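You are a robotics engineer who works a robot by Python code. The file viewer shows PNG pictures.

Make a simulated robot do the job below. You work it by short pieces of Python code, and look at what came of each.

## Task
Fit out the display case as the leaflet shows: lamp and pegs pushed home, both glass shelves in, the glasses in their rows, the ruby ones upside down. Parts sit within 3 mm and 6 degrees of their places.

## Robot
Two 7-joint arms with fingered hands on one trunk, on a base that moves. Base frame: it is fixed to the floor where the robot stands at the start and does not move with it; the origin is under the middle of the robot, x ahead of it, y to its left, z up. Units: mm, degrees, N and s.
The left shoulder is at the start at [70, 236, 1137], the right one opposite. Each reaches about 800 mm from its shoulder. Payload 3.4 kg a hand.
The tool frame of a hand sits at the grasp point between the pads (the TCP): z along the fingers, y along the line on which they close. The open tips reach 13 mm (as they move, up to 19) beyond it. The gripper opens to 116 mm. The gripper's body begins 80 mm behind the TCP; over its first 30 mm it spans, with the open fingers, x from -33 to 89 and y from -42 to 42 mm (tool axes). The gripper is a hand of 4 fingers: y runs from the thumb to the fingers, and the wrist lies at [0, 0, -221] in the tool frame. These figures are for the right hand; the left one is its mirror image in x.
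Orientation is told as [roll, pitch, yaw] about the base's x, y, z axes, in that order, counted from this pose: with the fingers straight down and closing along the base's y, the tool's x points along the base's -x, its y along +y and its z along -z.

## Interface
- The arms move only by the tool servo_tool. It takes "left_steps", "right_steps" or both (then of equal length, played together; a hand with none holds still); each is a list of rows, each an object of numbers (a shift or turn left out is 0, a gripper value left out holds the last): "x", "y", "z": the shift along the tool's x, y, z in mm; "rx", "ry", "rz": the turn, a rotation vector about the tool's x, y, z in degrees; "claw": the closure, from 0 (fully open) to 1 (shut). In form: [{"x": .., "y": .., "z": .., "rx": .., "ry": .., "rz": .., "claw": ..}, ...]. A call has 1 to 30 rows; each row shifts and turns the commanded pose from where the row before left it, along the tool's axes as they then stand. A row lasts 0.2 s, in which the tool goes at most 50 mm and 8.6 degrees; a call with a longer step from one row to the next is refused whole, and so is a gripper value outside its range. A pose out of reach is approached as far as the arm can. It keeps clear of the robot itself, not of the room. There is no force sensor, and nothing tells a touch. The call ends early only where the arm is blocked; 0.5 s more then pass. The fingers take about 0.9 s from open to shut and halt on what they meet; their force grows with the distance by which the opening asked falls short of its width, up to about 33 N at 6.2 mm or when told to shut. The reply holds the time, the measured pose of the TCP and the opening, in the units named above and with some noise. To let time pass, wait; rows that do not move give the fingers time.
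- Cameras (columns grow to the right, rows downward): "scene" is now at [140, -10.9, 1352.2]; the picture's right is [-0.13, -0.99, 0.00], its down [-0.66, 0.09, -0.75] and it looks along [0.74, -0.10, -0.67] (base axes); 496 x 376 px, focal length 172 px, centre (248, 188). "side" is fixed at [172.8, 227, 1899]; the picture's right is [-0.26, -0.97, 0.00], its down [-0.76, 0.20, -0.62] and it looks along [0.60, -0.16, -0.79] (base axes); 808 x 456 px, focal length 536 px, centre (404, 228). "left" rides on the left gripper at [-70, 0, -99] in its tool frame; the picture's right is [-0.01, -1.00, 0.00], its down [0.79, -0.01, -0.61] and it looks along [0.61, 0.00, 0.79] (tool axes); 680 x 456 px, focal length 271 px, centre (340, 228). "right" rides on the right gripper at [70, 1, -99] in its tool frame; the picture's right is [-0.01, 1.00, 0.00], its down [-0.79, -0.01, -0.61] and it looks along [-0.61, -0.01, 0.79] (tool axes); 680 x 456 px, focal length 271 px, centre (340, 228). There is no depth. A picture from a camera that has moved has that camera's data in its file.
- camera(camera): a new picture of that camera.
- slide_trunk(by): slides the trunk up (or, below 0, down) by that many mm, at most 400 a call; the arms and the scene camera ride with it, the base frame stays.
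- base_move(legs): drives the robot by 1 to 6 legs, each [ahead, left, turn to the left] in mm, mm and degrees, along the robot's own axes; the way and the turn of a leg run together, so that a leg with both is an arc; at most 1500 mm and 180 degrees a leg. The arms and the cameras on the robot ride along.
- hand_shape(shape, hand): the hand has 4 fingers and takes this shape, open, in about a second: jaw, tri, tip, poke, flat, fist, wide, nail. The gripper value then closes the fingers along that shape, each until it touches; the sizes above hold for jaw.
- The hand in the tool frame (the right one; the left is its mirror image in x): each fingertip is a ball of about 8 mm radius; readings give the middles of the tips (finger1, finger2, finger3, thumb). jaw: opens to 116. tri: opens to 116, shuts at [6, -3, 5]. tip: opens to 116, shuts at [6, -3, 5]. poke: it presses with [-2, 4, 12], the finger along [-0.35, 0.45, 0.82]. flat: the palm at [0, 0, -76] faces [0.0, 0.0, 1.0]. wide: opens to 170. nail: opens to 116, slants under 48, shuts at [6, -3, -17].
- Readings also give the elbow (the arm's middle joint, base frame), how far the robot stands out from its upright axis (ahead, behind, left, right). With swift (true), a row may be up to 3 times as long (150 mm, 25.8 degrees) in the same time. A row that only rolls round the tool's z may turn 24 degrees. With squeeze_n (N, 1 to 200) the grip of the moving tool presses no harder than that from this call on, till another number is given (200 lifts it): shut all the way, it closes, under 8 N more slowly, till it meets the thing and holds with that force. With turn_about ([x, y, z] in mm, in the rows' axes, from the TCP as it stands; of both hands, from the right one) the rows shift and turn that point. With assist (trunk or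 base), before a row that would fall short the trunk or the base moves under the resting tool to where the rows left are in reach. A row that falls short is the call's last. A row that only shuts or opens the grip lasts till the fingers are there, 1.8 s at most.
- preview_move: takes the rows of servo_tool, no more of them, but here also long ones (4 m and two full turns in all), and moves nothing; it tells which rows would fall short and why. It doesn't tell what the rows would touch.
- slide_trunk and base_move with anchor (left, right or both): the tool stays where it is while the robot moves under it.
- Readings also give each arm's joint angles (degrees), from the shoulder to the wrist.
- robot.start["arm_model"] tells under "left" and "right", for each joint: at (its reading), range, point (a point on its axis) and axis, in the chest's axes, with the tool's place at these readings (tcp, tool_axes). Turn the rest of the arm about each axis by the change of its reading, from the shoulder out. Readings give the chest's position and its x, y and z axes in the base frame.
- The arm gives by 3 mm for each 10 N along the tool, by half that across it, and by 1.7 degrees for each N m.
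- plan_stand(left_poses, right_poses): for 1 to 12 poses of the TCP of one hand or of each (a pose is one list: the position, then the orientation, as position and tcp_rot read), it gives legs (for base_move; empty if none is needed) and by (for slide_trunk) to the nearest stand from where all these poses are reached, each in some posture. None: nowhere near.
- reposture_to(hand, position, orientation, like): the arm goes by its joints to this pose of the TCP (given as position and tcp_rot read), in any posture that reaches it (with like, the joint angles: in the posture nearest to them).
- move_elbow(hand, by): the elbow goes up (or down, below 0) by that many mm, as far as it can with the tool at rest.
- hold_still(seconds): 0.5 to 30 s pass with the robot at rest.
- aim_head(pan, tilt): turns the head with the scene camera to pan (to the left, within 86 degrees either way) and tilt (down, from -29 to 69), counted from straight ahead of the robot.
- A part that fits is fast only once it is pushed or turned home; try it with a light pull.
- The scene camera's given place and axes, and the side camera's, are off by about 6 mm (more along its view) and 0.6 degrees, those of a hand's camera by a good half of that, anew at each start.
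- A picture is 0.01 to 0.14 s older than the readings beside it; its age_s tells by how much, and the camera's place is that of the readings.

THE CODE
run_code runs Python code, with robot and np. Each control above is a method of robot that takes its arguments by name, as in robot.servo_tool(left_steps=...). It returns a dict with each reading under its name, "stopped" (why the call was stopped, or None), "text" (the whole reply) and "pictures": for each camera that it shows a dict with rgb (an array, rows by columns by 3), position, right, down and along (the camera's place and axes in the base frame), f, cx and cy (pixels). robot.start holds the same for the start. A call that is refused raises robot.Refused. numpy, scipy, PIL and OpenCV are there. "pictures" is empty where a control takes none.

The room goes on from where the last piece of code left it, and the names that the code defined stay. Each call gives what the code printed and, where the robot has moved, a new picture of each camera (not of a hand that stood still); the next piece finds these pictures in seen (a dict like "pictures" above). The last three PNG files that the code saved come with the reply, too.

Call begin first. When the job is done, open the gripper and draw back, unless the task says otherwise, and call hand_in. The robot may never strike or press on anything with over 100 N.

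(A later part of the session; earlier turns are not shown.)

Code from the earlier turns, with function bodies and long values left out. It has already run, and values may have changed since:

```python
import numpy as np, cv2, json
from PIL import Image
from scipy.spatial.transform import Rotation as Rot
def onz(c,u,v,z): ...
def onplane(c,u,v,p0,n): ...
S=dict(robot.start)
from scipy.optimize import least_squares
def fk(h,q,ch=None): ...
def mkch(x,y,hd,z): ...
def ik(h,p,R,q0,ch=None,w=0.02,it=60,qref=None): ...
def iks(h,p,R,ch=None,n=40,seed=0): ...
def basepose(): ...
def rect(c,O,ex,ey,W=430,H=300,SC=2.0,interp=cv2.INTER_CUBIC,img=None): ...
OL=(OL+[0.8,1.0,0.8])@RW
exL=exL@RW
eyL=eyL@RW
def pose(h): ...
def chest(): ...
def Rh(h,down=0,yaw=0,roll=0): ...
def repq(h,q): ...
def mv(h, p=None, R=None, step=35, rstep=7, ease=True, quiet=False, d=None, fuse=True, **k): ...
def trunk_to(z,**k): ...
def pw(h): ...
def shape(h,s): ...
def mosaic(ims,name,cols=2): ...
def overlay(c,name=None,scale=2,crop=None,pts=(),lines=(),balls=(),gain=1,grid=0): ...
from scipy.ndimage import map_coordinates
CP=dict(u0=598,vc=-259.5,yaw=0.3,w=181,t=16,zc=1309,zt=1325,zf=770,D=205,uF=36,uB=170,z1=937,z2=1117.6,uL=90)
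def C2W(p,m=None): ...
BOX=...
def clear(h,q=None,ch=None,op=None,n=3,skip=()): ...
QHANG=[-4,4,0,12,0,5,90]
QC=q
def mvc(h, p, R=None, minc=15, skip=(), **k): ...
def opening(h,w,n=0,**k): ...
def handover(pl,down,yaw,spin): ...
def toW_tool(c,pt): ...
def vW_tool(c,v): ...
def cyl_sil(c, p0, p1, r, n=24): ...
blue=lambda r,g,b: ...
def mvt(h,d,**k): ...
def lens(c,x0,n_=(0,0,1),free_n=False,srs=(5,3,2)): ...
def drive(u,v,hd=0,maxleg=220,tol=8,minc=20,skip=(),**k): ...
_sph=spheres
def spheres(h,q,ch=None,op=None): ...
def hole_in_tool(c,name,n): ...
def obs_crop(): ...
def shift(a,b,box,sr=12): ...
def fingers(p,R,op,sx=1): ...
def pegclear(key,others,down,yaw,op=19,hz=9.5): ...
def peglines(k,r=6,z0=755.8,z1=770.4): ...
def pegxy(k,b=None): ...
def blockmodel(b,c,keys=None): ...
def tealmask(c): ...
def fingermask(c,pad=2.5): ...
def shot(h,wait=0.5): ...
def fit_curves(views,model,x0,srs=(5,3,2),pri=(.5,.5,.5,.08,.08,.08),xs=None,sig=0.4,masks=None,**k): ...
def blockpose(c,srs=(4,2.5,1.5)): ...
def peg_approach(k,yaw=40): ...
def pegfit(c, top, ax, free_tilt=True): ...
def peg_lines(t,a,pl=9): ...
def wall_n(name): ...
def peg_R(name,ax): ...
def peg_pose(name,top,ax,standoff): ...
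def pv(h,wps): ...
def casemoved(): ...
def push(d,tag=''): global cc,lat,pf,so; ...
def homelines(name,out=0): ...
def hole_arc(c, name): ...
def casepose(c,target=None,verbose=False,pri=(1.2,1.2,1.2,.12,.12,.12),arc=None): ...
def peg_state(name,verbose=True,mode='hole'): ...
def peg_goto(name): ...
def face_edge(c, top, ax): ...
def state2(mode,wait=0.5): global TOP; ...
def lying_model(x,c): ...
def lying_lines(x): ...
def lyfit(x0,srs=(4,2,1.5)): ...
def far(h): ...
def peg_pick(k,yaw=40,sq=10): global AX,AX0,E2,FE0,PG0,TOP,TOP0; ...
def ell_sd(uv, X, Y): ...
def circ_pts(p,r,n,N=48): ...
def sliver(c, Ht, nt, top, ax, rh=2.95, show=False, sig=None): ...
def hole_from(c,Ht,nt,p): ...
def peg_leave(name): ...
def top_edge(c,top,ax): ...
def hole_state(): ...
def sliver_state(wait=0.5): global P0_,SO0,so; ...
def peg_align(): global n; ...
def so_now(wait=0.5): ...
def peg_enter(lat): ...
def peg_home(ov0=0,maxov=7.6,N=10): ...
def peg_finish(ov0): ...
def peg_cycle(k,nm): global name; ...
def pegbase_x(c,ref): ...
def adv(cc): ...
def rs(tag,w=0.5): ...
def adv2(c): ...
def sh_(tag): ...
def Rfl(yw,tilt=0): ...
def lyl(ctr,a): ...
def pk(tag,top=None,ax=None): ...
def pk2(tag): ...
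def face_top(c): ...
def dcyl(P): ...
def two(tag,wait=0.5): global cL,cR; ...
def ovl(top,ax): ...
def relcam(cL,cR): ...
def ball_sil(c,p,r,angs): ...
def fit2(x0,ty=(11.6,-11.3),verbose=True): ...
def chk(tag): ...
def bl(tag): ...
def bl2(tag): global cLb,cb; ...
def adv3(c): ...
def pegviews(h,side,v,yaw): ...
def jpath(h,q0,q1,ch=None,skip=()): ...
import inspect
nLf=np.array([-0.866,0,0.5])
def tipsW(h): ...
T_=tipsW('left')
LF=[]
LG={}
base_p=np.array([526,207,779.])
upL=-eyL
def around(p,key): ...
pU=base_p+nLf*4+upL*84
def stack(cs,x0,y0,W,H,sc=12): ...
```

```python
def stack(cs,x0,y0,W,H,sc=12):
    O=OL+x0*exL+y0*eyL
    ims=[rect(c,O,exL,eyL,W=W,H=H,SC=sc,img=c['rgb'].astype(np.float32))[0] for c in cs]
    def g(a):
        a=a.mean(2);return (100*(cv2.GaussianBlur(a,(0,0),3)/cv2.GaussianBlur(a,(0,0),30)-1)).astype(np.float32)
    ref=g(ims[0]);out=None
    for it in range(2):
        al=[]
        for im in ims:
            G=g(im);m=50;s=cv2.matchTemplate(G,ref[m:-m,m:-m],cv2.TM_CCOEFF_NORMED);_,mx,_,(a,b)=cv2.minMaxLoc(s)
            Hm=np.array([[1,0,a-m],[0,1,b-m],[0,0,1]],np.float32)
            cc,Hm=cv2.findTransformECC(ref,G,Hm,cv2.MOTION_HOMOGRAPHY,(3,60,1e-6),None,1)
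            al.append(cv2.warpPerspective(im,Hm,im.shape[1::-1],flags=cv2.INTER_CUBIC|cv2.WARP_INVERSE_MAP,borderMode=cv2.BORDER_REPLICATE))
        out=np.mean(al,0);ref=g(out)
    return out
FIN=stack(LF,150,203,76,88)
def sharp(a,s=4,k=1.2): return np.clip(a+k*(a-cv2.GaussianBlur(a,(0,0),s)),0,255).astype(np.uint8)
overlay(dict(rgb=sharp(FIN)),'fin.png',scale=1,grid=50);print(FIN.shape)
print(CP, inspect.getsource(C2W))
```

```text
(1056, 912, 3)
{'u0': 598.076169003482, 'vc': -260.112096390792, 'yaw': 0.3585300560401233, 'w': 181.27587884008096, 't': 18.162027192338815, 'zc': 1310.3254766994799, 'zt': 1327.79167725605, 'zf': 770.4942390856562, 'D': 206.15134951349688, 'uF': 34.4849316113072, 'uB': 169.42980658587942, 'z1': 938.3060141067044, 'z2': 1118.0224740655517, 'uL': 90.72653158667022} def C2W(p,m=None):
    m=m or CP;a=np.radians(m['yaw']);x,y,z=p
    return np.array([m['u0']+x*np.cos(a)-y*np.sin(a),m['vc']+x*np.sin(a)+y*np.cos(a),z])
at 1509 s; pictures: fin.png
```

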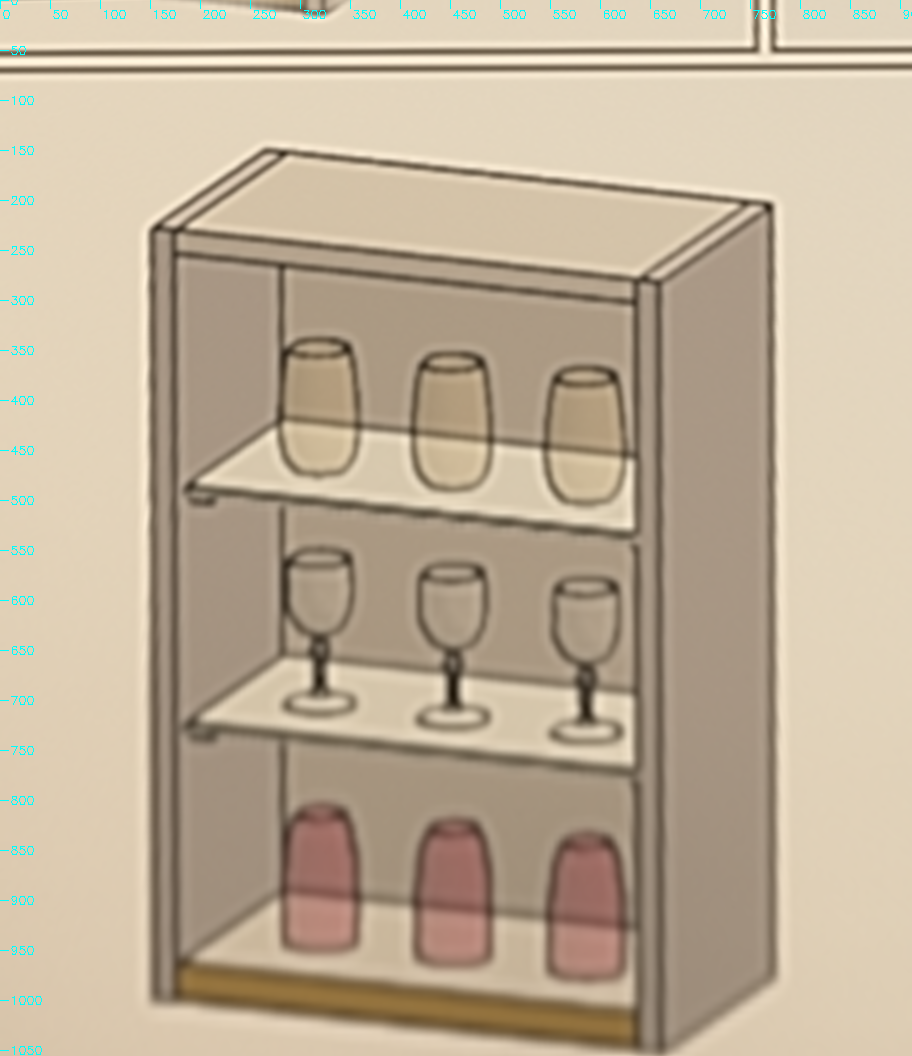

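```python
FIN=stack(LF,150,208,76,88)
Gf=FIN.mean(2);Gf=Gf/cv2.GaussianBlur(Gf,(0,0),60)
w_,t_=CP['w'],CP['t'];zt,zc,zf=CP['zt'],CP['zc'],CP['zf'];D=CP['D'];wo=w_+t_
def darkline(G,P2,N2,sr=6,T=None):
    k=np.arange(-sr-8,sr+8.1,0.25);T2=np.c_[N2[:,1],-N2[:,0]]
    Q=P2[:,None,None]+k[None,:,None,None]*N2[:,None,None]+np.arange(-4,5,2)[None,None,:,None]*T2[:,None,None]
    pr=map_coordinates(G,[Q[...,1],Q[...,0]],order=1,mode='nearest').mean(2)
    from scipy.ndimage import gaussian_filter1d
    d2=gaussian_filter1d(np.log(pr),8,axis=1,order=2);d2[:,abs(k)>sr]=-9
    j=d2.argmax(1);return P2+k[j][:,None]*N2,(abs(k[j])<sr-0.3)
A0=np.array([[0,wo,zt],[0,-wo,zt],[214,-wo,zt],[214,wo,zt],[0,wo,743],[0,-wo,743],[214,-wo,743]]);U0=np.array([[152,228],[660,282],[771,205],[266,150],[153,998],[663,1052],[775,975]])-[0,60]
M0=np.linalg.lstsq(np.c_[A0-[100,0,1035],np.ones(7)],U0,rcond=None)[0].T
def PJ(x,Pc):
    X=np.c_[np.atleast_2d(Pc)-[100,0,1035],np.ones(len(np.atleast_2d(Pc)))];return (X@x[:8].reshape(2,4).T)/(1+X[:,:3]@x[8:11]*1e-5)[:,None]
def segs(x):
    Do,s0,s1,zs1,zs2,Di,zb=x[11:18]
    return {'tf':((0,170,zt),(0,-170,zt)),'cf':((0,170,zc),(0,-170,zc)),'tb':((Do,170,zt),(Do,-170,zt)),
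    'v1':((0,wo,790),(0,wo,1300)),'v2':((0,w_,790),(0,w_,1290)),'v3':((0,-w_,790),(0,-w_,1290)),'v4':((0,-wo,770),(0,-wo,1300)),'v5':((Do,-wo,770),(Do,-wo,1300)),
    's1':((25,wo,zt),(190,wo,zt)),'s2':((25,w_,zt),(190,w_,zt)),'s3':((25,-w_,zt),(190,-w_,zt)),'s4':((25,-wo,zt),(190,-wo,zt)),'s5':((25,-wo,zb),(190,-wo,zb)),
    'bb':((0,170,zb),(0,-170,zb)),'ff':((0,170,zf),(0,-170,zf)),'fl':((20,w_,zf),(180,w_,zf)),'fb':((Di,160,zf),(Di,-80,zf)),'ib':((Di,w_,1195),(Di,w_,1235)),'ib2':((Di,w_,845),(Di,w_,875)),'ib3':((Di,w_,1040),(Di,w_,1055)),
    'shf1':((s0,140,zs1-3),(s0,-160,zs1-3)),'shf2':((s0,140,zs2-3),(s0,-160,zs2-3)),'shb1':((s1,160,zs1),(s1,-80,zs1)),'shb2':((s1,160,zs2),(s1,-80,zs2)),'shl1':((50,179,zs1),(180,179,zs1)),'shl2':((50,179,zs2),(180,179,zs2))}
x=np.r_[M0.ravel(),0,0,0,214,18,204,950,1130,206,743]
for sr in (8,5,4):
    E={}
    for k,(a,b) in segs(x).items():
        Pc=np.linspace(a,b,20);P2=PJ(x,Pc);t=P2[-1]-P2[0];t/=np.linalg.norm(t);N=np.tile([-t[1],t[0]],(20,1));q,ok=darkline(Gf,P2,N,sr);E[k]=q[ok]
    def res(y,split=False):
        o={}
        for k,(a,b) in segs(y).items():
            P2=PJ(y,np.array([a,b]));t=P2[1]-P2[0];t/=np.linalg.norm(t);o[k]=(E[k]-P2[0])@[-t[1],t[0]]
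        return o if split else np.concatenate(list(o.values())+[[(y[16]-206.15)*3]])
    s=least_squares(res,x,loss='cauchy',f_scale=0.5,x_scale='jac');x=s.x
XF=x.copy();print(x[:8].reshape(2,4).round(4).tolist(),x[8:11]);print('Do,s0,s1,zs1,zs2,Di,zb',x[11:])
print({k:(round(float(np.median(v)),2),len(v)) for k,v in res(x,True).items() if len(v)})
im=sharp(FIN).copy()
for k,(a,b) in segs(x).items():
    P2=PJ(x,np.array([a,b]));cv2.line(im,tuple((P2[0]*8).astype(int)),tuple((P2[1]*8).astype(int)),(0,255,0),1,cv2.LINE_AA,3)
Image.fromarray(im).save('fin.png')
```

```text
[[0.5256, -1.271, -0.0059, 457.1624], [-0.3482, -0.1368, -1.3206, 545.3044]] [ 2.22  0.25 -1.11]
Do,s0,s1,zs1,zs2,Di,zb [ 220.35   16.67  202.29  951.71 1131.68  206.15  741.32]
{'tf': (-0.02, 20), 'cf': (-0.27, 20), 'tb': (-0.18, 20), 'v1': (2.61, 20), 'v2': (-0.16, 20), 'v3': (0.26, 19), 'v4': (-0.61, 20), 'v5': (-1.24, 20), 's1': (0.87, 20), 's2': (-0.13, 20), 's3': (0.19, 20), 's4': (0.21, 20), 's5': (0.04, 20), 'ff': (1.32, 20), 'fl': (-0.17, 20), 'fb': (-0.04, 20), 'ib': (-0.29, 20), 'ib2': (0.31, 20), 'ib3': (0.01, 20), 'shf1': (-0.03, 20), 'shf2': (0.0, 20), 'shb1': (0.04, 20), 'shb2': (-0.06, 20), 'shl1': (0.04, 20), 'shl2': (0.01, 20)}
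at 1509 s; pictures: fin.png
```

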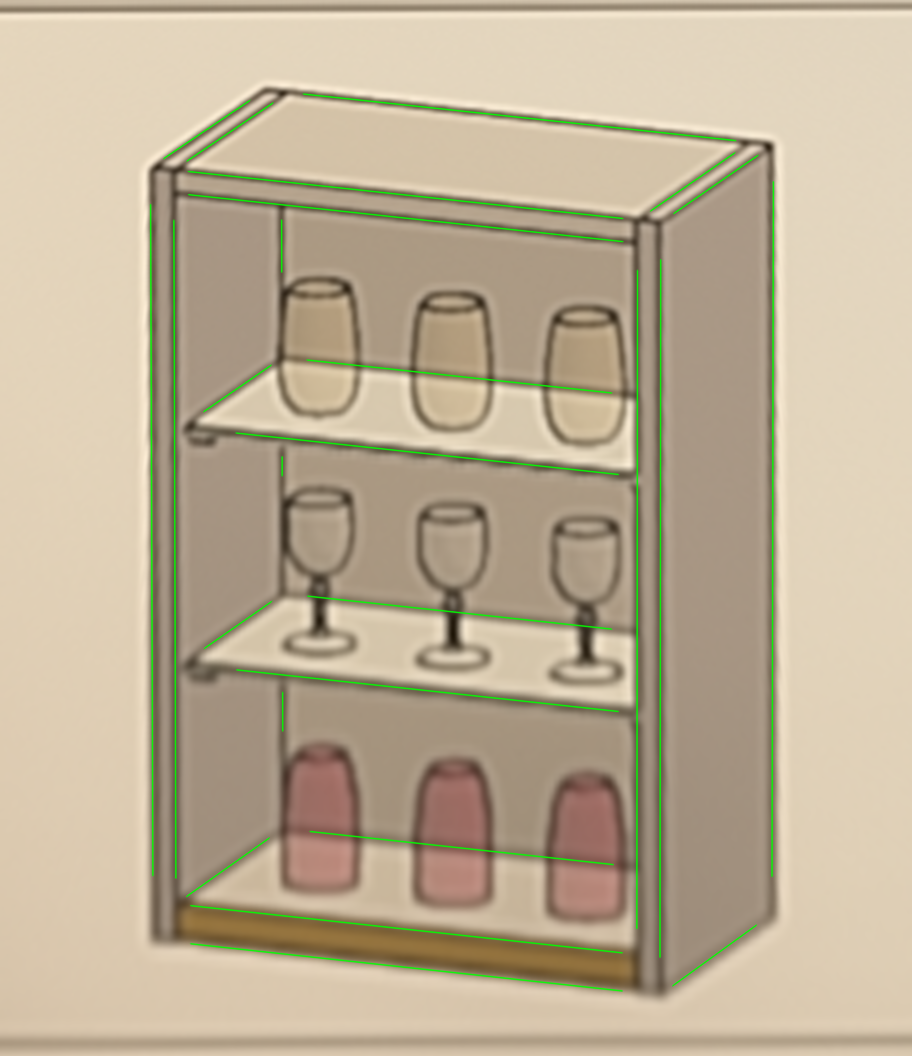

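```python
from scipy.special import erf
def linepos(G,a,b,half=11,sig0=3.0):
    t=(b-a)/np.linalg.norm(b-a);n=np.array([-t[1],t[0]]);k=np.arange(-half,half+.1,.5)
    Q=np.linspace(a,b,60)[:,None]+k[None,:,None]*n;pr=map_coordinates(G,[Q[...,1],Q[...,0]],order=1,mode='nearest').mean(0)
    def f(y,full=False):
        s0,sg=y;A=np.c_[np.ones_like(k),erf((k-s0)/sg/1.414),np.exp(-(k-s0)**2/2/sg**2)];co=np.linalg.lstsq(A,pr,rcond=None)[0]
        return (co,A@co-pr) if full else A@co-pr
    s=least_squares(f,[0,sig0]);co,r=f(s.x,True)
    return (a+b)/2+s.x[0]*n,s.x[1],co[2],r.std()
def fitpanel(G,x,drop=(),verbose=True):
    for it in range(3):
        E={}
        for k,(a,b) in segs(x).items():
            if k in drop: continue
            P2=PJ(x,np.array([a,b]));L=np.linalg.norm(P2[1]-P2[0]);n=max(1,int(L/110));Q=np.linspace(P2[0],P2[1],n+1)
            if Q[:,1].max()>G.shape[0]-12: continue
            o=[linepos(G,Q[i],Q[i+1]) for i in range(n)];E[k]=np.array([v[0] for v in o])
            if it==2 and verbose:print(k,np.round([[v[1],v[2]] for v in o],2).tolist())
        def res(y,split=False):
            o={}
            for k,(a,b) in segs(y).items():
                if k not in E:continue
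                P2=PJ(y,np.array([a,b]));t=P2[1]-P2[0];t/=np.linalg.norm(t);o[k]=(E[k]-P2[0])@[-t[1],t[0]]
            return o if split else np.concatenate(list(o.values())+[[(y[16]-206.15)*3],(y[11:]-x[11:])*1e-3])
        s=least_squares(res,x,loss='soft_l1',f_scale=0.4,x_scale='jac');x=s.x
    print(x[:8].reshape(2,4).round(4).tolist(),x[8:11]);print('Do,s0,s1,zs1,zs2,Di,zb',x[11:])
    if verbose:print({k:np.round(v,1).tolist() for k,v in res(x,True).items() if len(v)})
    return x
Gl=FIN.mean(2)
XF=fitpanel(Gl,XF)
# axis of symmetry of every glass
def symx(G,xc,y0,y1,hw):
    G=G-cv2.GaussianBlur(G,(0,0),5);ys=np.arange(y0,y1);k=np.arange(1,hw,0.5);best=[]
    xs=np.arange(xc-6,xc+6,0.1)
    for x_ in xs:
        a=map_coordinates(G,np.meshgrid(ys,x_+k,indexing='ij'),order=1);b=map_coordinates(G,np.meshgrid(ys,x_-k,indexing='ij'),order=1);best.append((a*b).sum()/np.sqrt((a*a).sum()*(b*b).sum()))
    return xs[np.argmax(best)],max(best)
for nm,xs,y0,y1,hw,z in [('amber',(319,452,585),275,420,46,1175),('stem',(319,452,585),485,660,42,1005),('stemonly',(319,452,585),580,660,40,975),('ruby',(320,453,586),740,895,44,820)]:
    o=[symx(Gl,x_,y0+14*i,y1+14*i,hw) for i,x_ in enumerate(xs)]
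    d=least_squares(lambda y:PJ(XF,np.array([[y[0],y[1],z],[y[0],0,z],[y[0],y[2],z]]))[:,0]-[v[0] for v in o],[90,105,-105]).x
    print(nm,np.round(o,2).tolist(),'depth,latL,latR',d)
```

```text
tf [[3.18, -59.15], [3.25, -59.19], [3.29, -59.23]]
cf [[3.28, -50.56], [3.32, -51.61], [3.33, -50.35]]
tb [[3.0, -75.48], [3.0, -74.25], [3.03, -73.45]]
v1 [[5.09, -58.67], [4.98, -61.66], [4.56, -59.43], [3.84, -54.8], [3.62, -56.84], [3.42, -58.77]]
v2 [[4.41, -39.45], [4.01, -38.51], [3.93, -43.42], [3.49, -42.6], [3.5, -47.88]]
v3 [[3.68, -28.55], [4.59, -43.73], [4.06, -46.71], [3.63, -44.13], [3.19, -43.39]]
v4 [[4.47, -36.58], [4.37, -39.37], [4.19, -41.71], [3.93, -42.82], [3.73, -44.27], [3.56, -46.34]]
v5 [[4.57, -48.2], [4.41, -50.8], [4.13, -52.43], [3.86, -53.91], [3.65, -56.22], [3.51, -59.3]]
s1 [[2.64, -61.15]]
s2 [[2.47, -54.46]]
s3 [[2.88, -46.15]]
s4 [[2.72, -40.68]]
s5 [[6.19, -32.59]]
bb [[6.7, -50.15], [6.83, -51.66], [6.86, -50.02]]
ff [[5.79, -29.32], [5.96, -31.33], [5.9, -28.54]]
fl [[4.95, -31.54]]
fb [[5.44, -29.18], [5.41, -27.8]]
ib [[3.18, -49.15]]
ib2 [[4.08, -44.03]]
ib3 [[3.49, -44.95]]
shf1 [[5.4, -59.75], [5.5, -62.59], [5.55, -62.16]]
shf2 [[4.39, -68.23], [4.46, -69.23], [4.51, -69.79]]
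shb1 [[4.59, -36.24], [4.64, -38.04]]
shb2 [[3.69, -44.57], [3.73, -43.9]]
shl1 [[4.33, -40.71]]
shl2 [[3.37, -43.1]]
[[0.5144, -1.2723, -0.0052, 457.6574], [-0.3563, -0.1374, -1.3168, 544.0767]] [-0.38 -0.05 -0.27]
Do,s0,s1,zs1,zs2,Di,zb [ 217.87   19.82  203.41  950.22 1130.18  206.15  743.04]
{'tf': [-0.2, -0.4, -0.3], 'cf': [0.2, 0.1, 0.1], 'tb': [-0.4, -0.4, -0.5], 'v1': [0.3, 0.3, 0.3, 0.2, 0.1, 0.1], 'v2': [-1.1, -1.4, -1.0, -1.1, -0.9], 'v3': [1.3, 0.1, 0.1, 0.5, 0.6], 'v4': [-0.0, -0.1, -0.2, -0.4, -0.4, -0.4], 'v5': [-0.0, -0.1, -0.1, -0.2, -0.1, -0.2], 's1': [0.8], 's2': [0.7], 's3': [0.7], 's4': [1.3], 's5': [3.4], 'bb': [-0.1, -0.2, -0.1], 'ff': [-0.1, -0.0, -0.2], 'fl': [0.4], 'fb': [0.0, -0.0], 'ib': [-0.0], 'ib2': [0.0], 'ib3': [0.0], 'shf1': [0.0, 0.1, 0.1], 'shf2': [-0.2, -0.1, -0.1], 'shb1': [-0.1, -0.1], 'shb2': [0.1, 0.1], 'shl1': [-0.1], 'shl2': [0.1]}
amber [[318.4, 0.78], [451.8, 0.84], [584.9, 0.77]] depth,latL,latR [  89.74  104.83 -104.6 ]
stem [[318.7, 0.75], [452.5, 0.88], [585.7, 0.84]] depth,latL,latR [  89.77  105.19 -104.73]
stemonly [[319.3, 0.81], [452.7, 0.86], [585.6, 0.83]] depth,latL,latR [  89.93  104.88 -104.5 ]
ruby [[319.8, 0.79], [453.0, 0.92], [585.9, 0.81]] depth,latL,latR [  89.3   104.77 -104.55]
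at 1509 s; pictures: none, as the robot has not moved
```

```python
GD,GS=89.8,104.7
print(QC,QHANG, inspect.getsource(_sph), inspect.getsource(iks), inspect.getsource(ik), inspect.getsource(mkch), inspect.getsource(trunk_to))
mvc('left',[420,100,1000],Rh('left',20,0))
mvc('right',[440,-400,1000],Rh('right',20,0))
drive(-250,-100,0)
trunk_to(1430)
print(S['text'][:1500])
```

```text
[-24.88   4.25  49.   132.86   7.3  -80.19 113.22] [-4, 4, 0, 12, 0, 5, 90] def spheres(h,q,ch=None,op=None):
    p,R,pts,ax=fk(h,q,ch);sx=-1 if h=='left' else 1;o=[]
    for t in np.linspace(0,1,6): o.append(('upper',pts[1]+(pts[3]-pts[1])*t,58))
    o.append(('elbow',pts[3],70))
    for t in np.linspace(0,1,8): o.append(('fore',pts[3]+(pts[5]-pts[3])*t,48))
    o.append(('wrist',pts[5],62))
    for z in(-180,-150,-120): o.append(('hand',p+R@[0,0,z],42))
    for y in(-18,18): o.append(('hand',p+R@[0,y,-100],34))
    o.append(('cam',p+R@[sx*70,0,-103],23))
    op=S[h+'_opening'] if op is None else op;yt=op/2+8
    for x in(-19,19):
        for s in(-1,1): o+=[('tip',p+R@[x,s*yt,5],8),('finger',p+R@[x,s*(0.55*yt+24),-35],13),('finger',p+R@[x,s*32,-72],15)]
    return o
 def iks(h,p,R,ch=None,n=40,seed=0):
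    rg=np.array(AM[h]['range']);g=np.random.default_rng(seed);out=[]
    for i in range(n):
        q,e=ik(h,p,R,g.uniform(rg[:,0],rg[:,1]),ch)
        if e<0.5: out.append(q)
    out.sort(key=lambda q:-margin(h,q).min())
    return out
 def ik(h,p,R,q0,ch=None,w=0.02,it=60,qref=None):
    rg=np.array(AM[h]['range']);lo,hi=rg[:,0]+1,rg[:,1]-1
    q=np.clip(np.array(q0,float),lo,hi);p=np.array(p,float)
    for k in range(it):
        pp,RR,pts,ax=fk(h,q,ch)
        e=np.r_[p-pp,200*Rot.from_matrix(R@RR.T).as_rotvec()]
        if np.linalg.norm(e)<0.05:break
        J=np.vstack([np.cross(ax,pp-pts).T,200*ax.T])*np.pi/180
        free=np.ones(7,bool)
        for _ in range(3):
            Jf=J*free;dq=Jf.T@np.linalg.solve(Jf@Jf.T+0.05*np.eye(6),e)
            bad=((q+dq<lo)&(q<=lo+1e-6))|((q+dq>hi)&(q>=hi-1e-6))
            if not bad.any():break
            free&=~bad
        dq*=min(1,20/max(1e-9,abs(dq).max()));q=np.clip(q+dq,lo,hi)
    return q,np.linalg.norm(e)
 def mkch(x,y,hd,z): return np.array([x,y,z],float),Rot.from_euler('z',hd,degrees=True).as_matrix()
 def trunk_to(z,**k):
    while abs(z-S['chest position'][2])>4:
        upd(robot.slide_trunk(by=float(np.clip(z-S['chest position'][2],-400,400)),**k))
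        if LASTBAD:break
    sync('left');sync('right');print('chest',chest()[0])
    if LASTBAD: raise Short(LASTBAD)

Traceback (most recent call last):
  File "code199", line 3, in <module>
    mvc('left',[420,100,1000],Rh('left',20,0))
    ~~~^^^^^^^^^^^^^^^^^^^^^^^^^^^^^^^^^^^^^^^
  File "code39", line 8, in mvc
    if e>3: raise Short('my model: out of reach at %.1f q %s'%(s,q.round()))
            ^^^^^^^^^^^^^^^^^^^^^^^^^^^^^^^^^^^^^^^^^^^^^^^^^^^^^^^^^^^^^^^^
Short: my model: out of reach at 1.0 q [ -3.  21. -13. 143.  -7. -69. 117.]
at 1509 s; pictures: none, as the robot has not moved
```

```python
drive(-280,-100,0)
trunk_to(1430)
print(jpath('left',S['left_joint angles'],[-4,2,0,14,0,0,0]),jpath('right',S['right_joint angles'],QC))
print(fk('right',QC)[0]-chest()[0], fk('left',[-4,2,0,14,0,0,0])[0]-chest()[0])
print(S['text'][:1800])
```

```text
base [-276.6  -94.2   -0.5] legs 1 t 1511.3 clear (50, 'tip', 'caseR', 'right')
chest [-275.97  -99.8  1429.8 ]
((200, 'tip', 'table'), 163) ((247, 'tip', 'caseR'), 87)
[ 266.95 -570.91 -310.88] [ 141.33  263.41 -795.99]
t: 1515.3
left_position: [294.6, 79.7, 1171.8]
left_tcp_rot: [-0.6, -59.8, 6.3]
left_opening: 115.5
left_shape: jaw
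left_fingertips: [[-19.7, 66.4, 4.1], [19.5, 65.7, 4.0], [18.8, -65.8, 4.1], [-18.8, -66.7, 3.9]]
left_joint angles: [9.0, 12.3, -23.7, 115.3, -11.6, -64.5, 119.4]
left_elbow: [-160.3, 169.9, 1165.4]
right_position: [369.8, -357.9, 1256.7]
right_tcp_rot: [-179.8, 85.3, 16.4]
right_opening: 116.3
right_shape: jaw
right_fingertips: [[19.2, 65.8, 5.4], [-18.8, 65.6, 4.7], [-19.1, -66.3, 5.4], [19.3, -66.2, 5.0]]
right_joint angles: [-2.1, 34.1, -3.6, 109.1, 4.3, -7.9, 119.8]
right_elbow: [-135.5, -504.1, 1200.7]
trunk travel left (down, up): [-937.0, 3.0]
robot x, y, heading: [-264.3, -124.9, 6.0]
stands out: [634.0, 263.0, 346.0, 458.0]
chest position: [-262.9, -130.4, 1429.8]
chest axes: [[0.994, 0.109, -0.002], [-0.109, 0.994, 0.0006], [0.0021, -0.0004, 1.0]]
head pan, tilt: [-14.9, 45.0]
at 1515 s; pictures: scene, right, left, side
```

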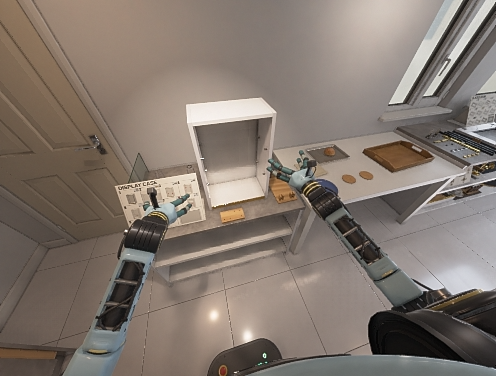

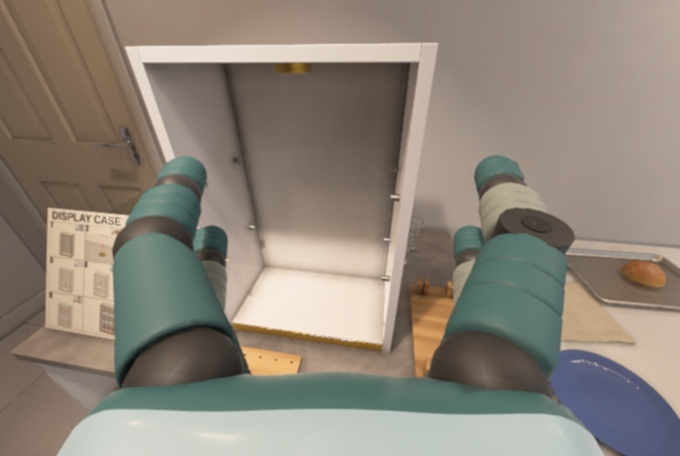

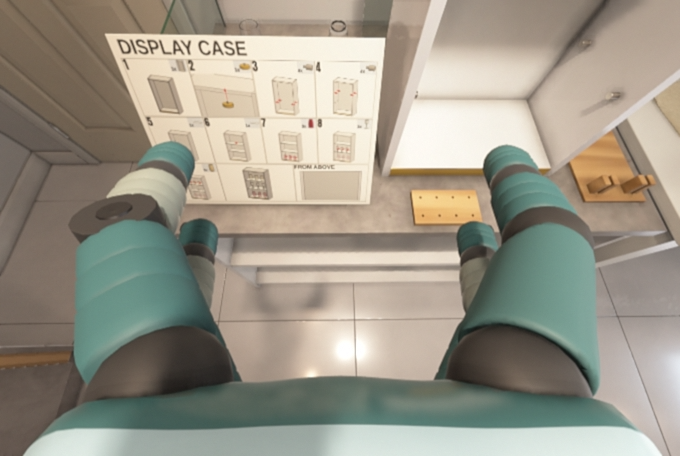

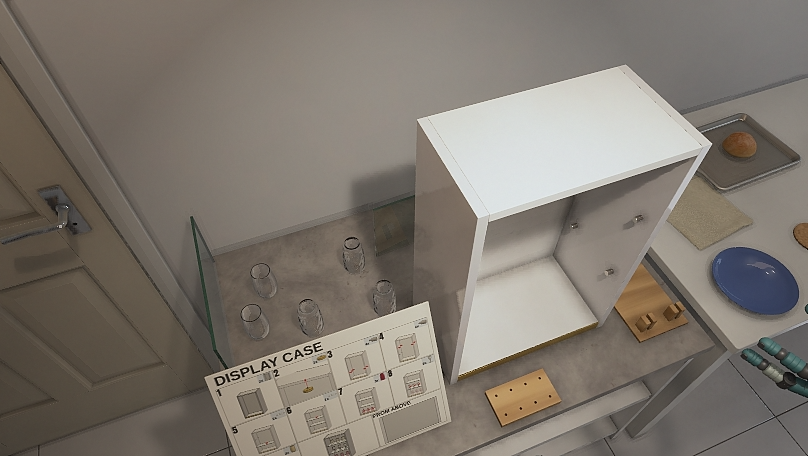

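```python
QH=[-4,2,0,14,0,0,0]
repq('left',QH);repq('right',QC)
print(S['stands out'])
drive(-250,670,0)
robot.aim_head(pan=0,tilt=50)
drive(100,665,0)
cs=shot('scene');overlay(cs,'a.png',scale=2)
```

```text
left at [-135.07  162.54  632.2 ] err [-0.4 -1.1 -1.6] [ 0.25  0.19 -0.02] q [-5.8, 1.7, 0.6, 17.6, -13.5, -1.9, 12.9]
right at [ -11.38 -669.62 1119.6 ] err [-0.9 -0.5  0.6] [-0.03 -0.06  0.14] q [-25.7, 4.7, 49.1, 132.9, 8.0, -79.8, 113.7]
[350.0, 263.0, 303.0, 633.0]
base [-253.5  668.7   -0.1] legs 4 t 1529.5 clear (26, 'box', 'cab', 'left')
base [ 96.9 664.8   0.2] legs 2 t 1534.8 clear (26, 'box', 'cab', 'left')
at 1535 s; pictures: scene, right, left, side, a.png
```

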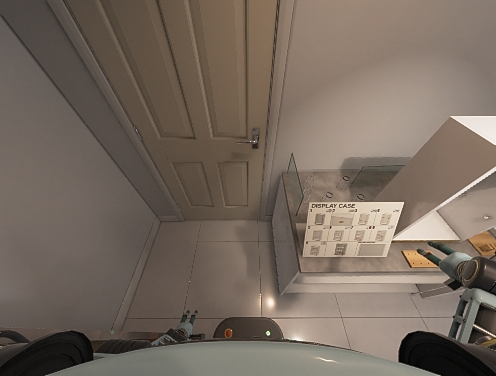

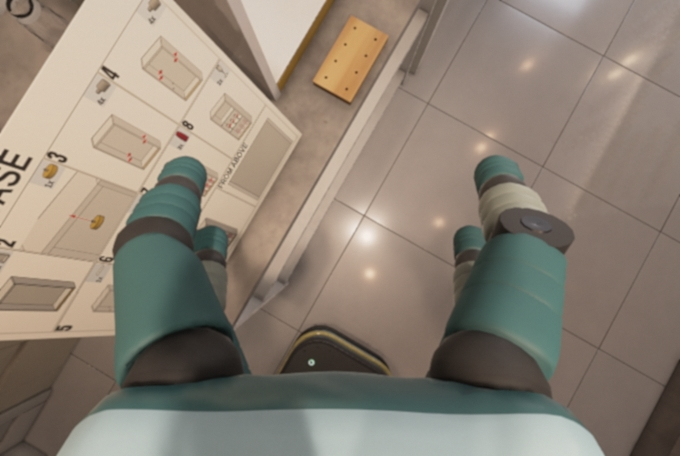

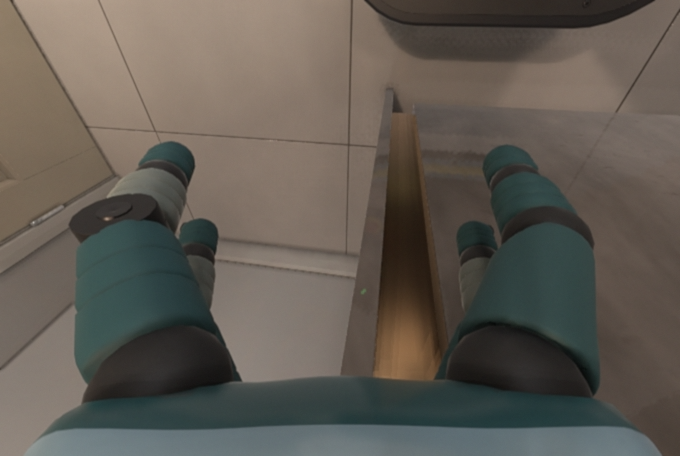

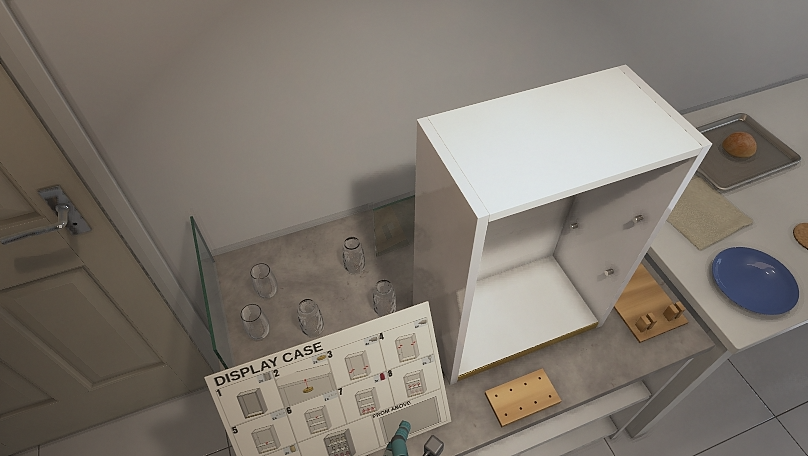

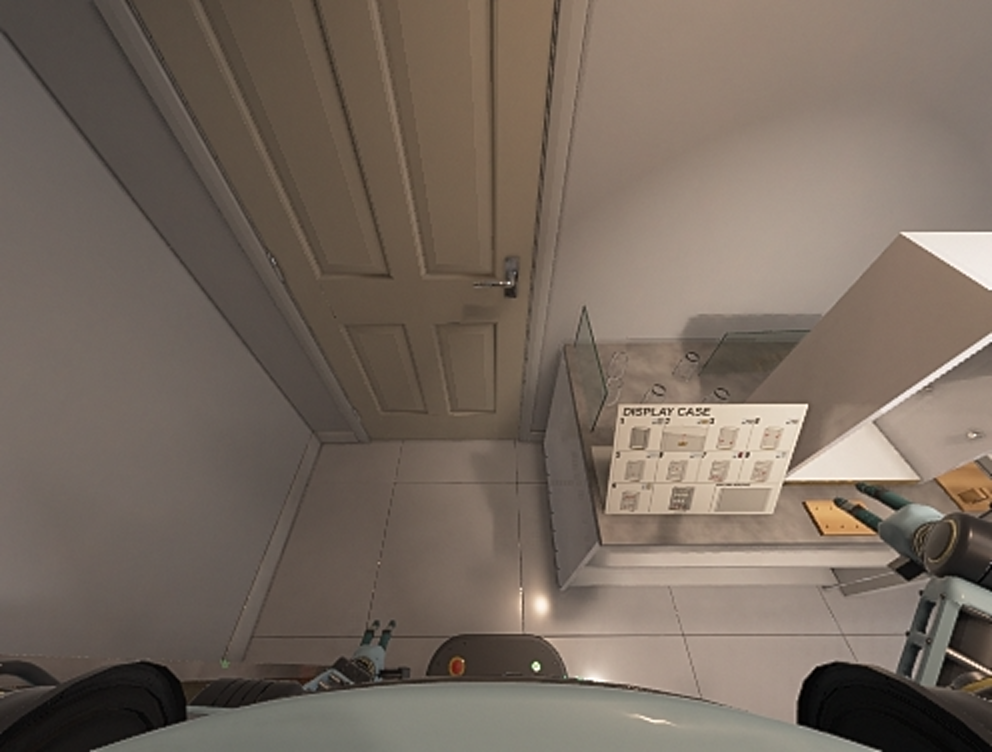

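```python
cl=shot('left');cr=shot('right');b=basepose();print(b)
for z in(0,30,60,100,150): print(z,onz(cl,510,27,z)-[b[0],b[1],0], onz(cr,390,372,z)-[b[0],b[1],0],onz(cr,330,324,z)-[b[0],b[1],0])
for uv in[(558/2,588/2),(546/2,445/2)]: print('sideboard foot',onz(cs,*uv,0))
for uv in[(598/2,544/2),(563/2,345/2)]: print('sideboard top',onz(cs,*uv,743))
print('wall',onz(cs,318/2,442/2,0),onz(cs,245/2,640/2,0))
mosaic([overlay(cl,None,2,crop=(340,0,680,150),gain=2),overlay(cr,None,2,crop=(180,230,520,380),gain=2)],'a.png',cols=1)
```

```text
[ 96.8 664.8   0.2]
0 [-103.47  228.17    0.  ] [-224.13 -151.29    0.  ] [ 115.64 -199.38    0.  ]
30 [-94.13 226.76  30.  ] [-212.37 -161.25   30.  ] [ 119.19 -208.17   30.  ]
60 [-84.79 225.34  60.  ] [-200.61 -171.21   60.  ] [ 122.74 -216.97   60.  ]
100 [-72.33 223.45 100.  ] [-184.93 -184.49  100.  ] [ 127.47 -228.7   100.  ]
150 [-56.76 221.09 150.  ] [-165.33 -201.09  150.  ] [ 133.39 -243.37  150.  ]
sideboard foot [467.52 411.08   0.  ]
sideboard foot [1119.76  399.25    0.  ]
sideboard top [448.56 419.55 743.  ]
sideboard top [1121.16  419.26  743.  ]
wall [1137.93 1613.72    0.  ] [ 298.85 1609.91    0.  ]
at 1536 s; pictures: scene, side, a.png
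```

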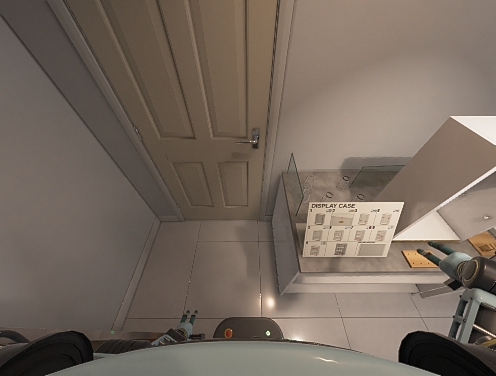

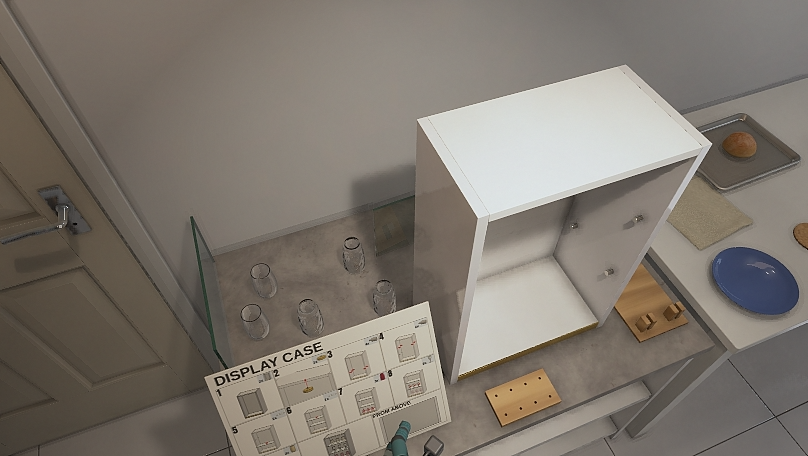

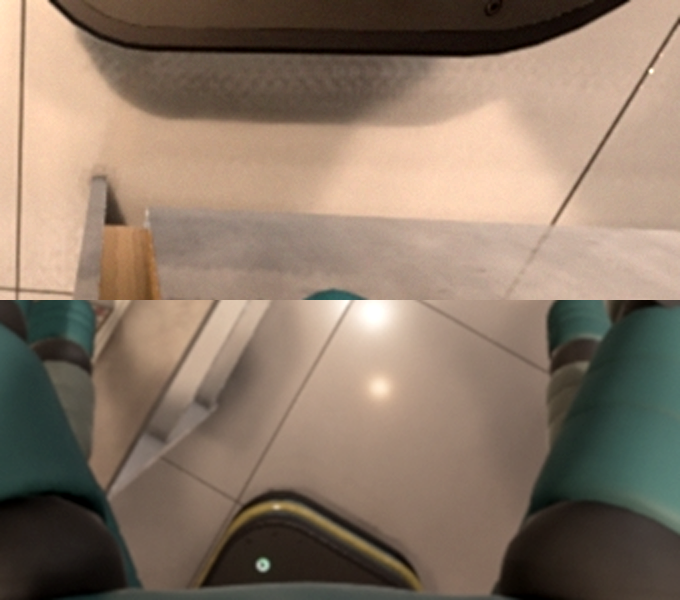

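```python
drive(300,676,0)
drive(590,685,0)
robot.aim_head(pan=-55,tilt=50)
cs=shot('scene');overlay(cs,'a.png',scale=2)
print(clear('right'),S['right_joint angles'],pw('right'))
```

```text
base [300.8 673.3  -0.3] legs 1 t 1538.5 clear (29, 'box', 'cab', 'left')
base [597.6 687.1   0. ] legs 2 t 1542.3 clear (88, 'tip', 'leaf9', 'right')
[(119, 'tip', 'caseK'), (119, 'tip', 'caseL'), (121, 'elbow', 'leaf9')] [-25.6, 4.8, 49.0, 132.8, 7.7, -80.0, 113.8] [ 864.71  115.25 1119.3 ]
at 1544 s; pictures: scene, right, left, side, a.png
```

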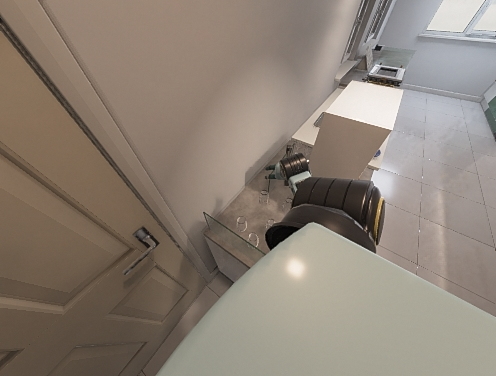

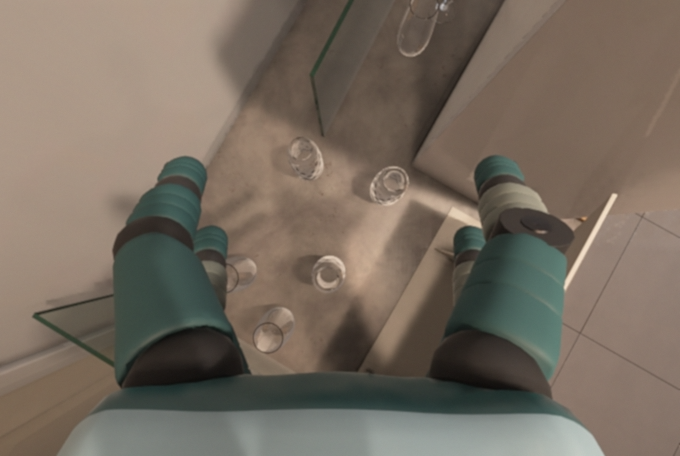

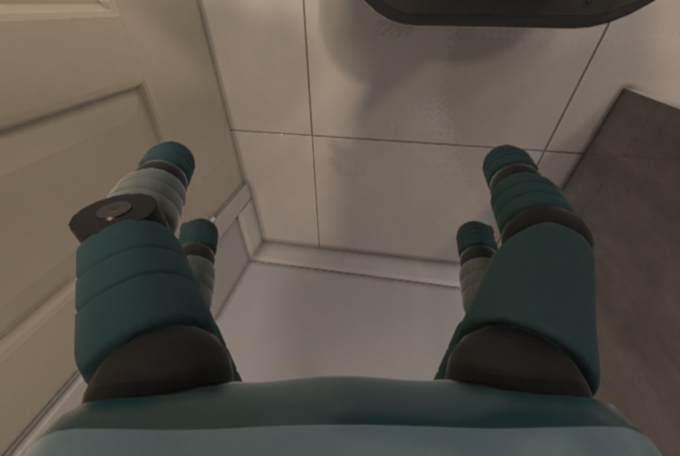

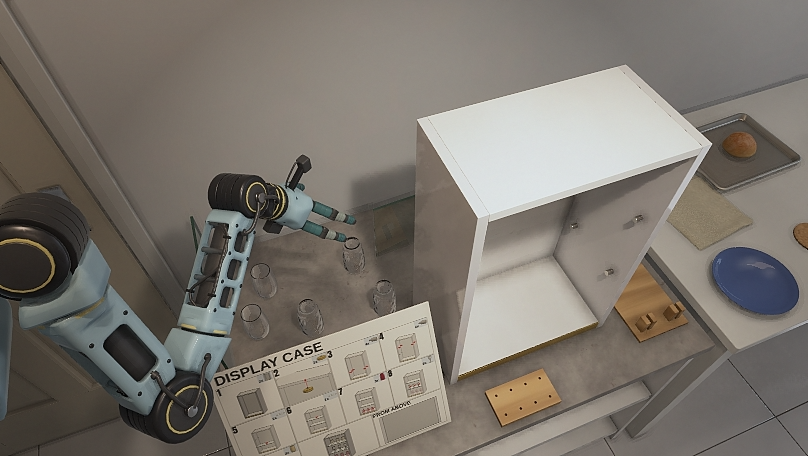

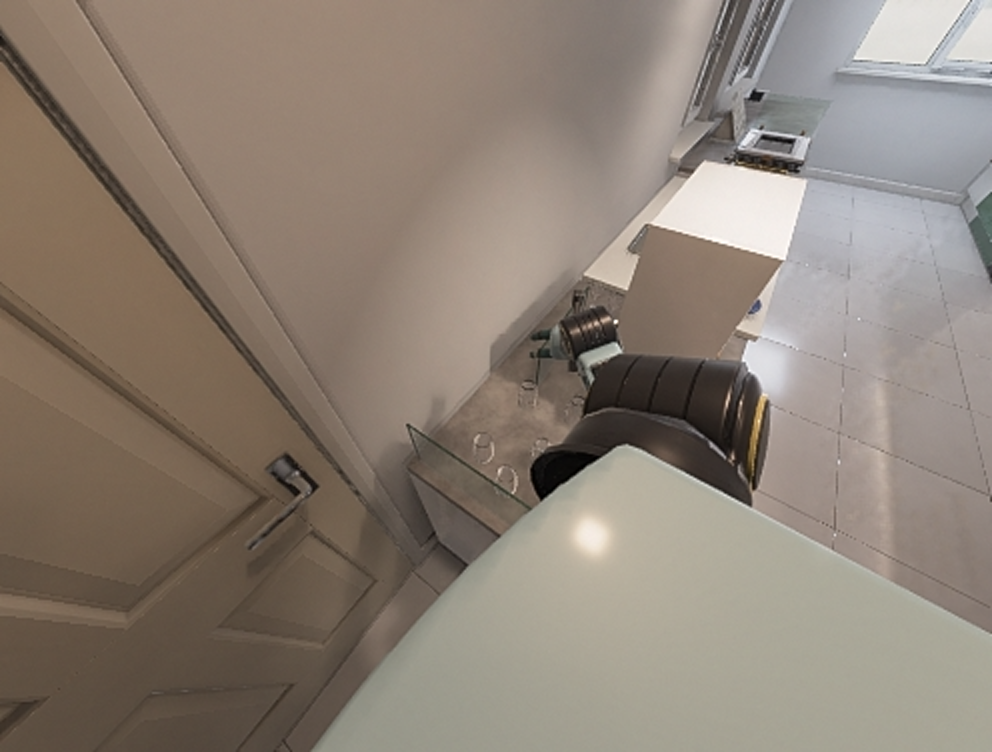

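```python
BOX['handle']=(1060,1148,480,720,930,1120);BOX['frame']=(1115,1150,400,1600,0,2200)
print(onplane(cs,293/2,475/2,np.array([1130,0,0]),np.array([1,0,0])),onplane(cs,250/2,545/2,np.array([1090,0,0]),np.array([1,0,0])))
def simpath(h,wps,q=None,ch=None,skip=(),op=None,n=8):
    q=np.array(S[h+'_joint angles'] if q is None else q,float);p0,Ra=fk(h,q,ch)[:2]
    for p,R in wps:
        p=np.array(p,float);rv=Rot.from_matrix(Ra.T@R).as_rotvec();worst=(999,);em=0
        for s in np.linspace(1/n,1,n):
            q,e=ik(h,p0+(p-p0)*s,Ra@Rot.from_rotvec(rv*s).as_matrix(),q,ch);em=max(em,e);worst=min(worst,clear(h,q,ch,op,n=1,skip=skip)[0])
        print(p.round(),'e',round(em,1),'q',q.round(),'elbow',fk(h,q,ch)[2][3].round(),worst);p0,Ra=p,R
    return q
wps=[([943,300,1080],Rh('right',70,-85)),([943,380,1040],Rh('right',90,-45)),([943,380,1000],Rh('right',90,0)),([943,380,860],Rh('right',90,0))]
simpath('right',wps,skip=('shA',),op=40)
print(pv('right',wps))
wps2=[([943,300,1080],Rh('right',70,-85)),([943,380,1040],Rh('right',90,-135)),([943,380,1000],Rh('right',90,-180)),([943,380,860],Rh('right',90,-180))]
simpath('right',wps2,skip=('shA',),op=40)
```

```text
[1130.    615.42 1057.78] [1090.    723.52 1048.59]
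[ 943.  300. 1080.] e 0.0 q [  -2.   -7.   18.  125.  -26. -111.  145.] elbow [ 679.  473. 1156.] (87, 'elbow', 'leaf9')
[ 943.  380. 1040.] e 0.0 q [  -1.  -16.   22.  121.  -16. -114.  106.] elbow [ 687.  513. 1163.] (96, 'elbow', 'leaf9')
[ 943.  380. 1000.] e 0.0 q [  -7.   -3.   15.  116.   -2. -108.   75.] elbow [ 656.  459. 1155.] (76, 'cam', 'frame')
[943. 380. 860.] e 0.0 q [ -7.  -3.  15.  89.  -1. -81.  75.] elbow [ 657.  457. 1155.] (25, 'tip', 'am2')
True
[ 943.  300. 1080.] e 0.0 q [  -2.   -7.   18.  125.  -26. -111.  145.] elbow [ 679.  473. 1156.] (87, 'elbow', 'leaf9')
[ 943.  380. 1040.] e 46.0 q [  11.  -22.   37.  117.  -23. -114.  171.] elbow [ 734.  536. 1179.] (106, 'elbow', 'leaf9')
[ 943.  380. 1000.] e 92.6 q [101. -22. 146. 116. -72. -44. 171.] elbow [ 922.  537. 1458.] (111, 'box', 'frame')
[943. 380. 860.] e 21.0 q [ 76. -20. 146.  92. -57. -33. 171.] elbow [ 912.  531. 1345.] (22, 'tip', 'am2')
at 1544 s; pictures: scene, side
```

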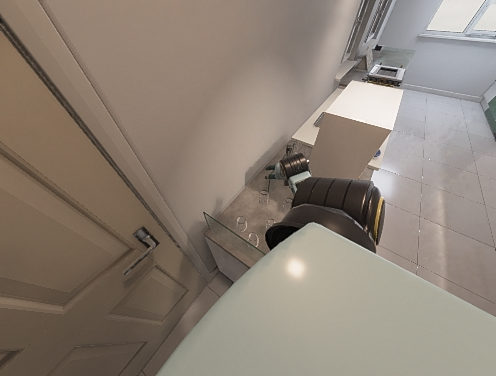

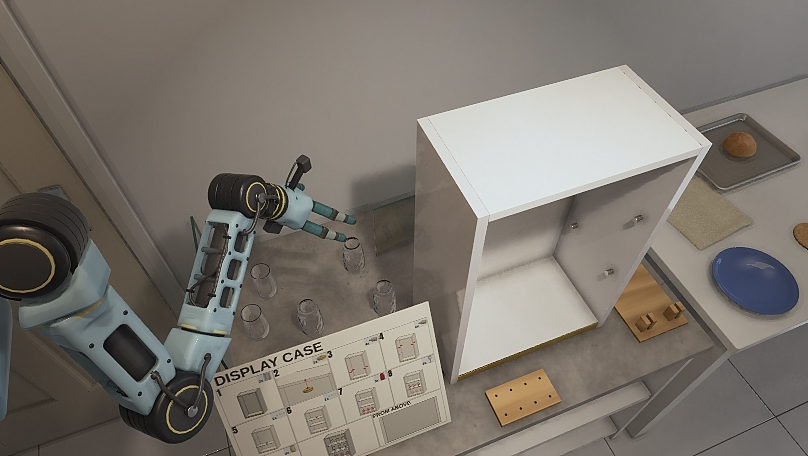

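```python
BOX['handle']=(1065,1148,590,745,990,1125)
opening('right',20)
mvc('right',[943,290,1070],Rh('right',68,-85))
vA=[shot('right')]
mvc('right',[943,200,1000],Rh('right',75,-85))
vA.append(shot('right'))
mosaic([overlay(c,None,1.5,grid=50) for c in vA],'a.png',cols=1)
```

```text
right opening 19.6 [[18.7, 18.5, 5.4], [-19.1, 16.7, 4.7], [-19.2, -18.3, 4.4], [18.9, -18.2, 5.7]]
right -> [ 943.  290. 1070.] err [-0.9 -1.3  1.9] [-0.18 -0.29 -0.09] q [  -4   -7   19  125  -26 -107  145] open 19.5
   clear [(98, 'elbow', 'leaf9'), (121, 'elbow', 'leaf8'), (124, 'wrist', 'frame')] elbow [ 674.  478. 1158.]
right -> [ 943.  200. 1000.] err [-2.2 -1.5 -0.1] [ 0.2   0.02 -0.2 ] q [  1   1  36 105 -11 -96 138] open 19.5
   clear [(84, 'elbow', 'leaf9'), (110, 'elbow', 'leaf8'), (132, 'elbow', 'leaf7')] elbow [ 689.  430. 1157.]
at 1553 s; pictures: scene, right, side, a.png
```

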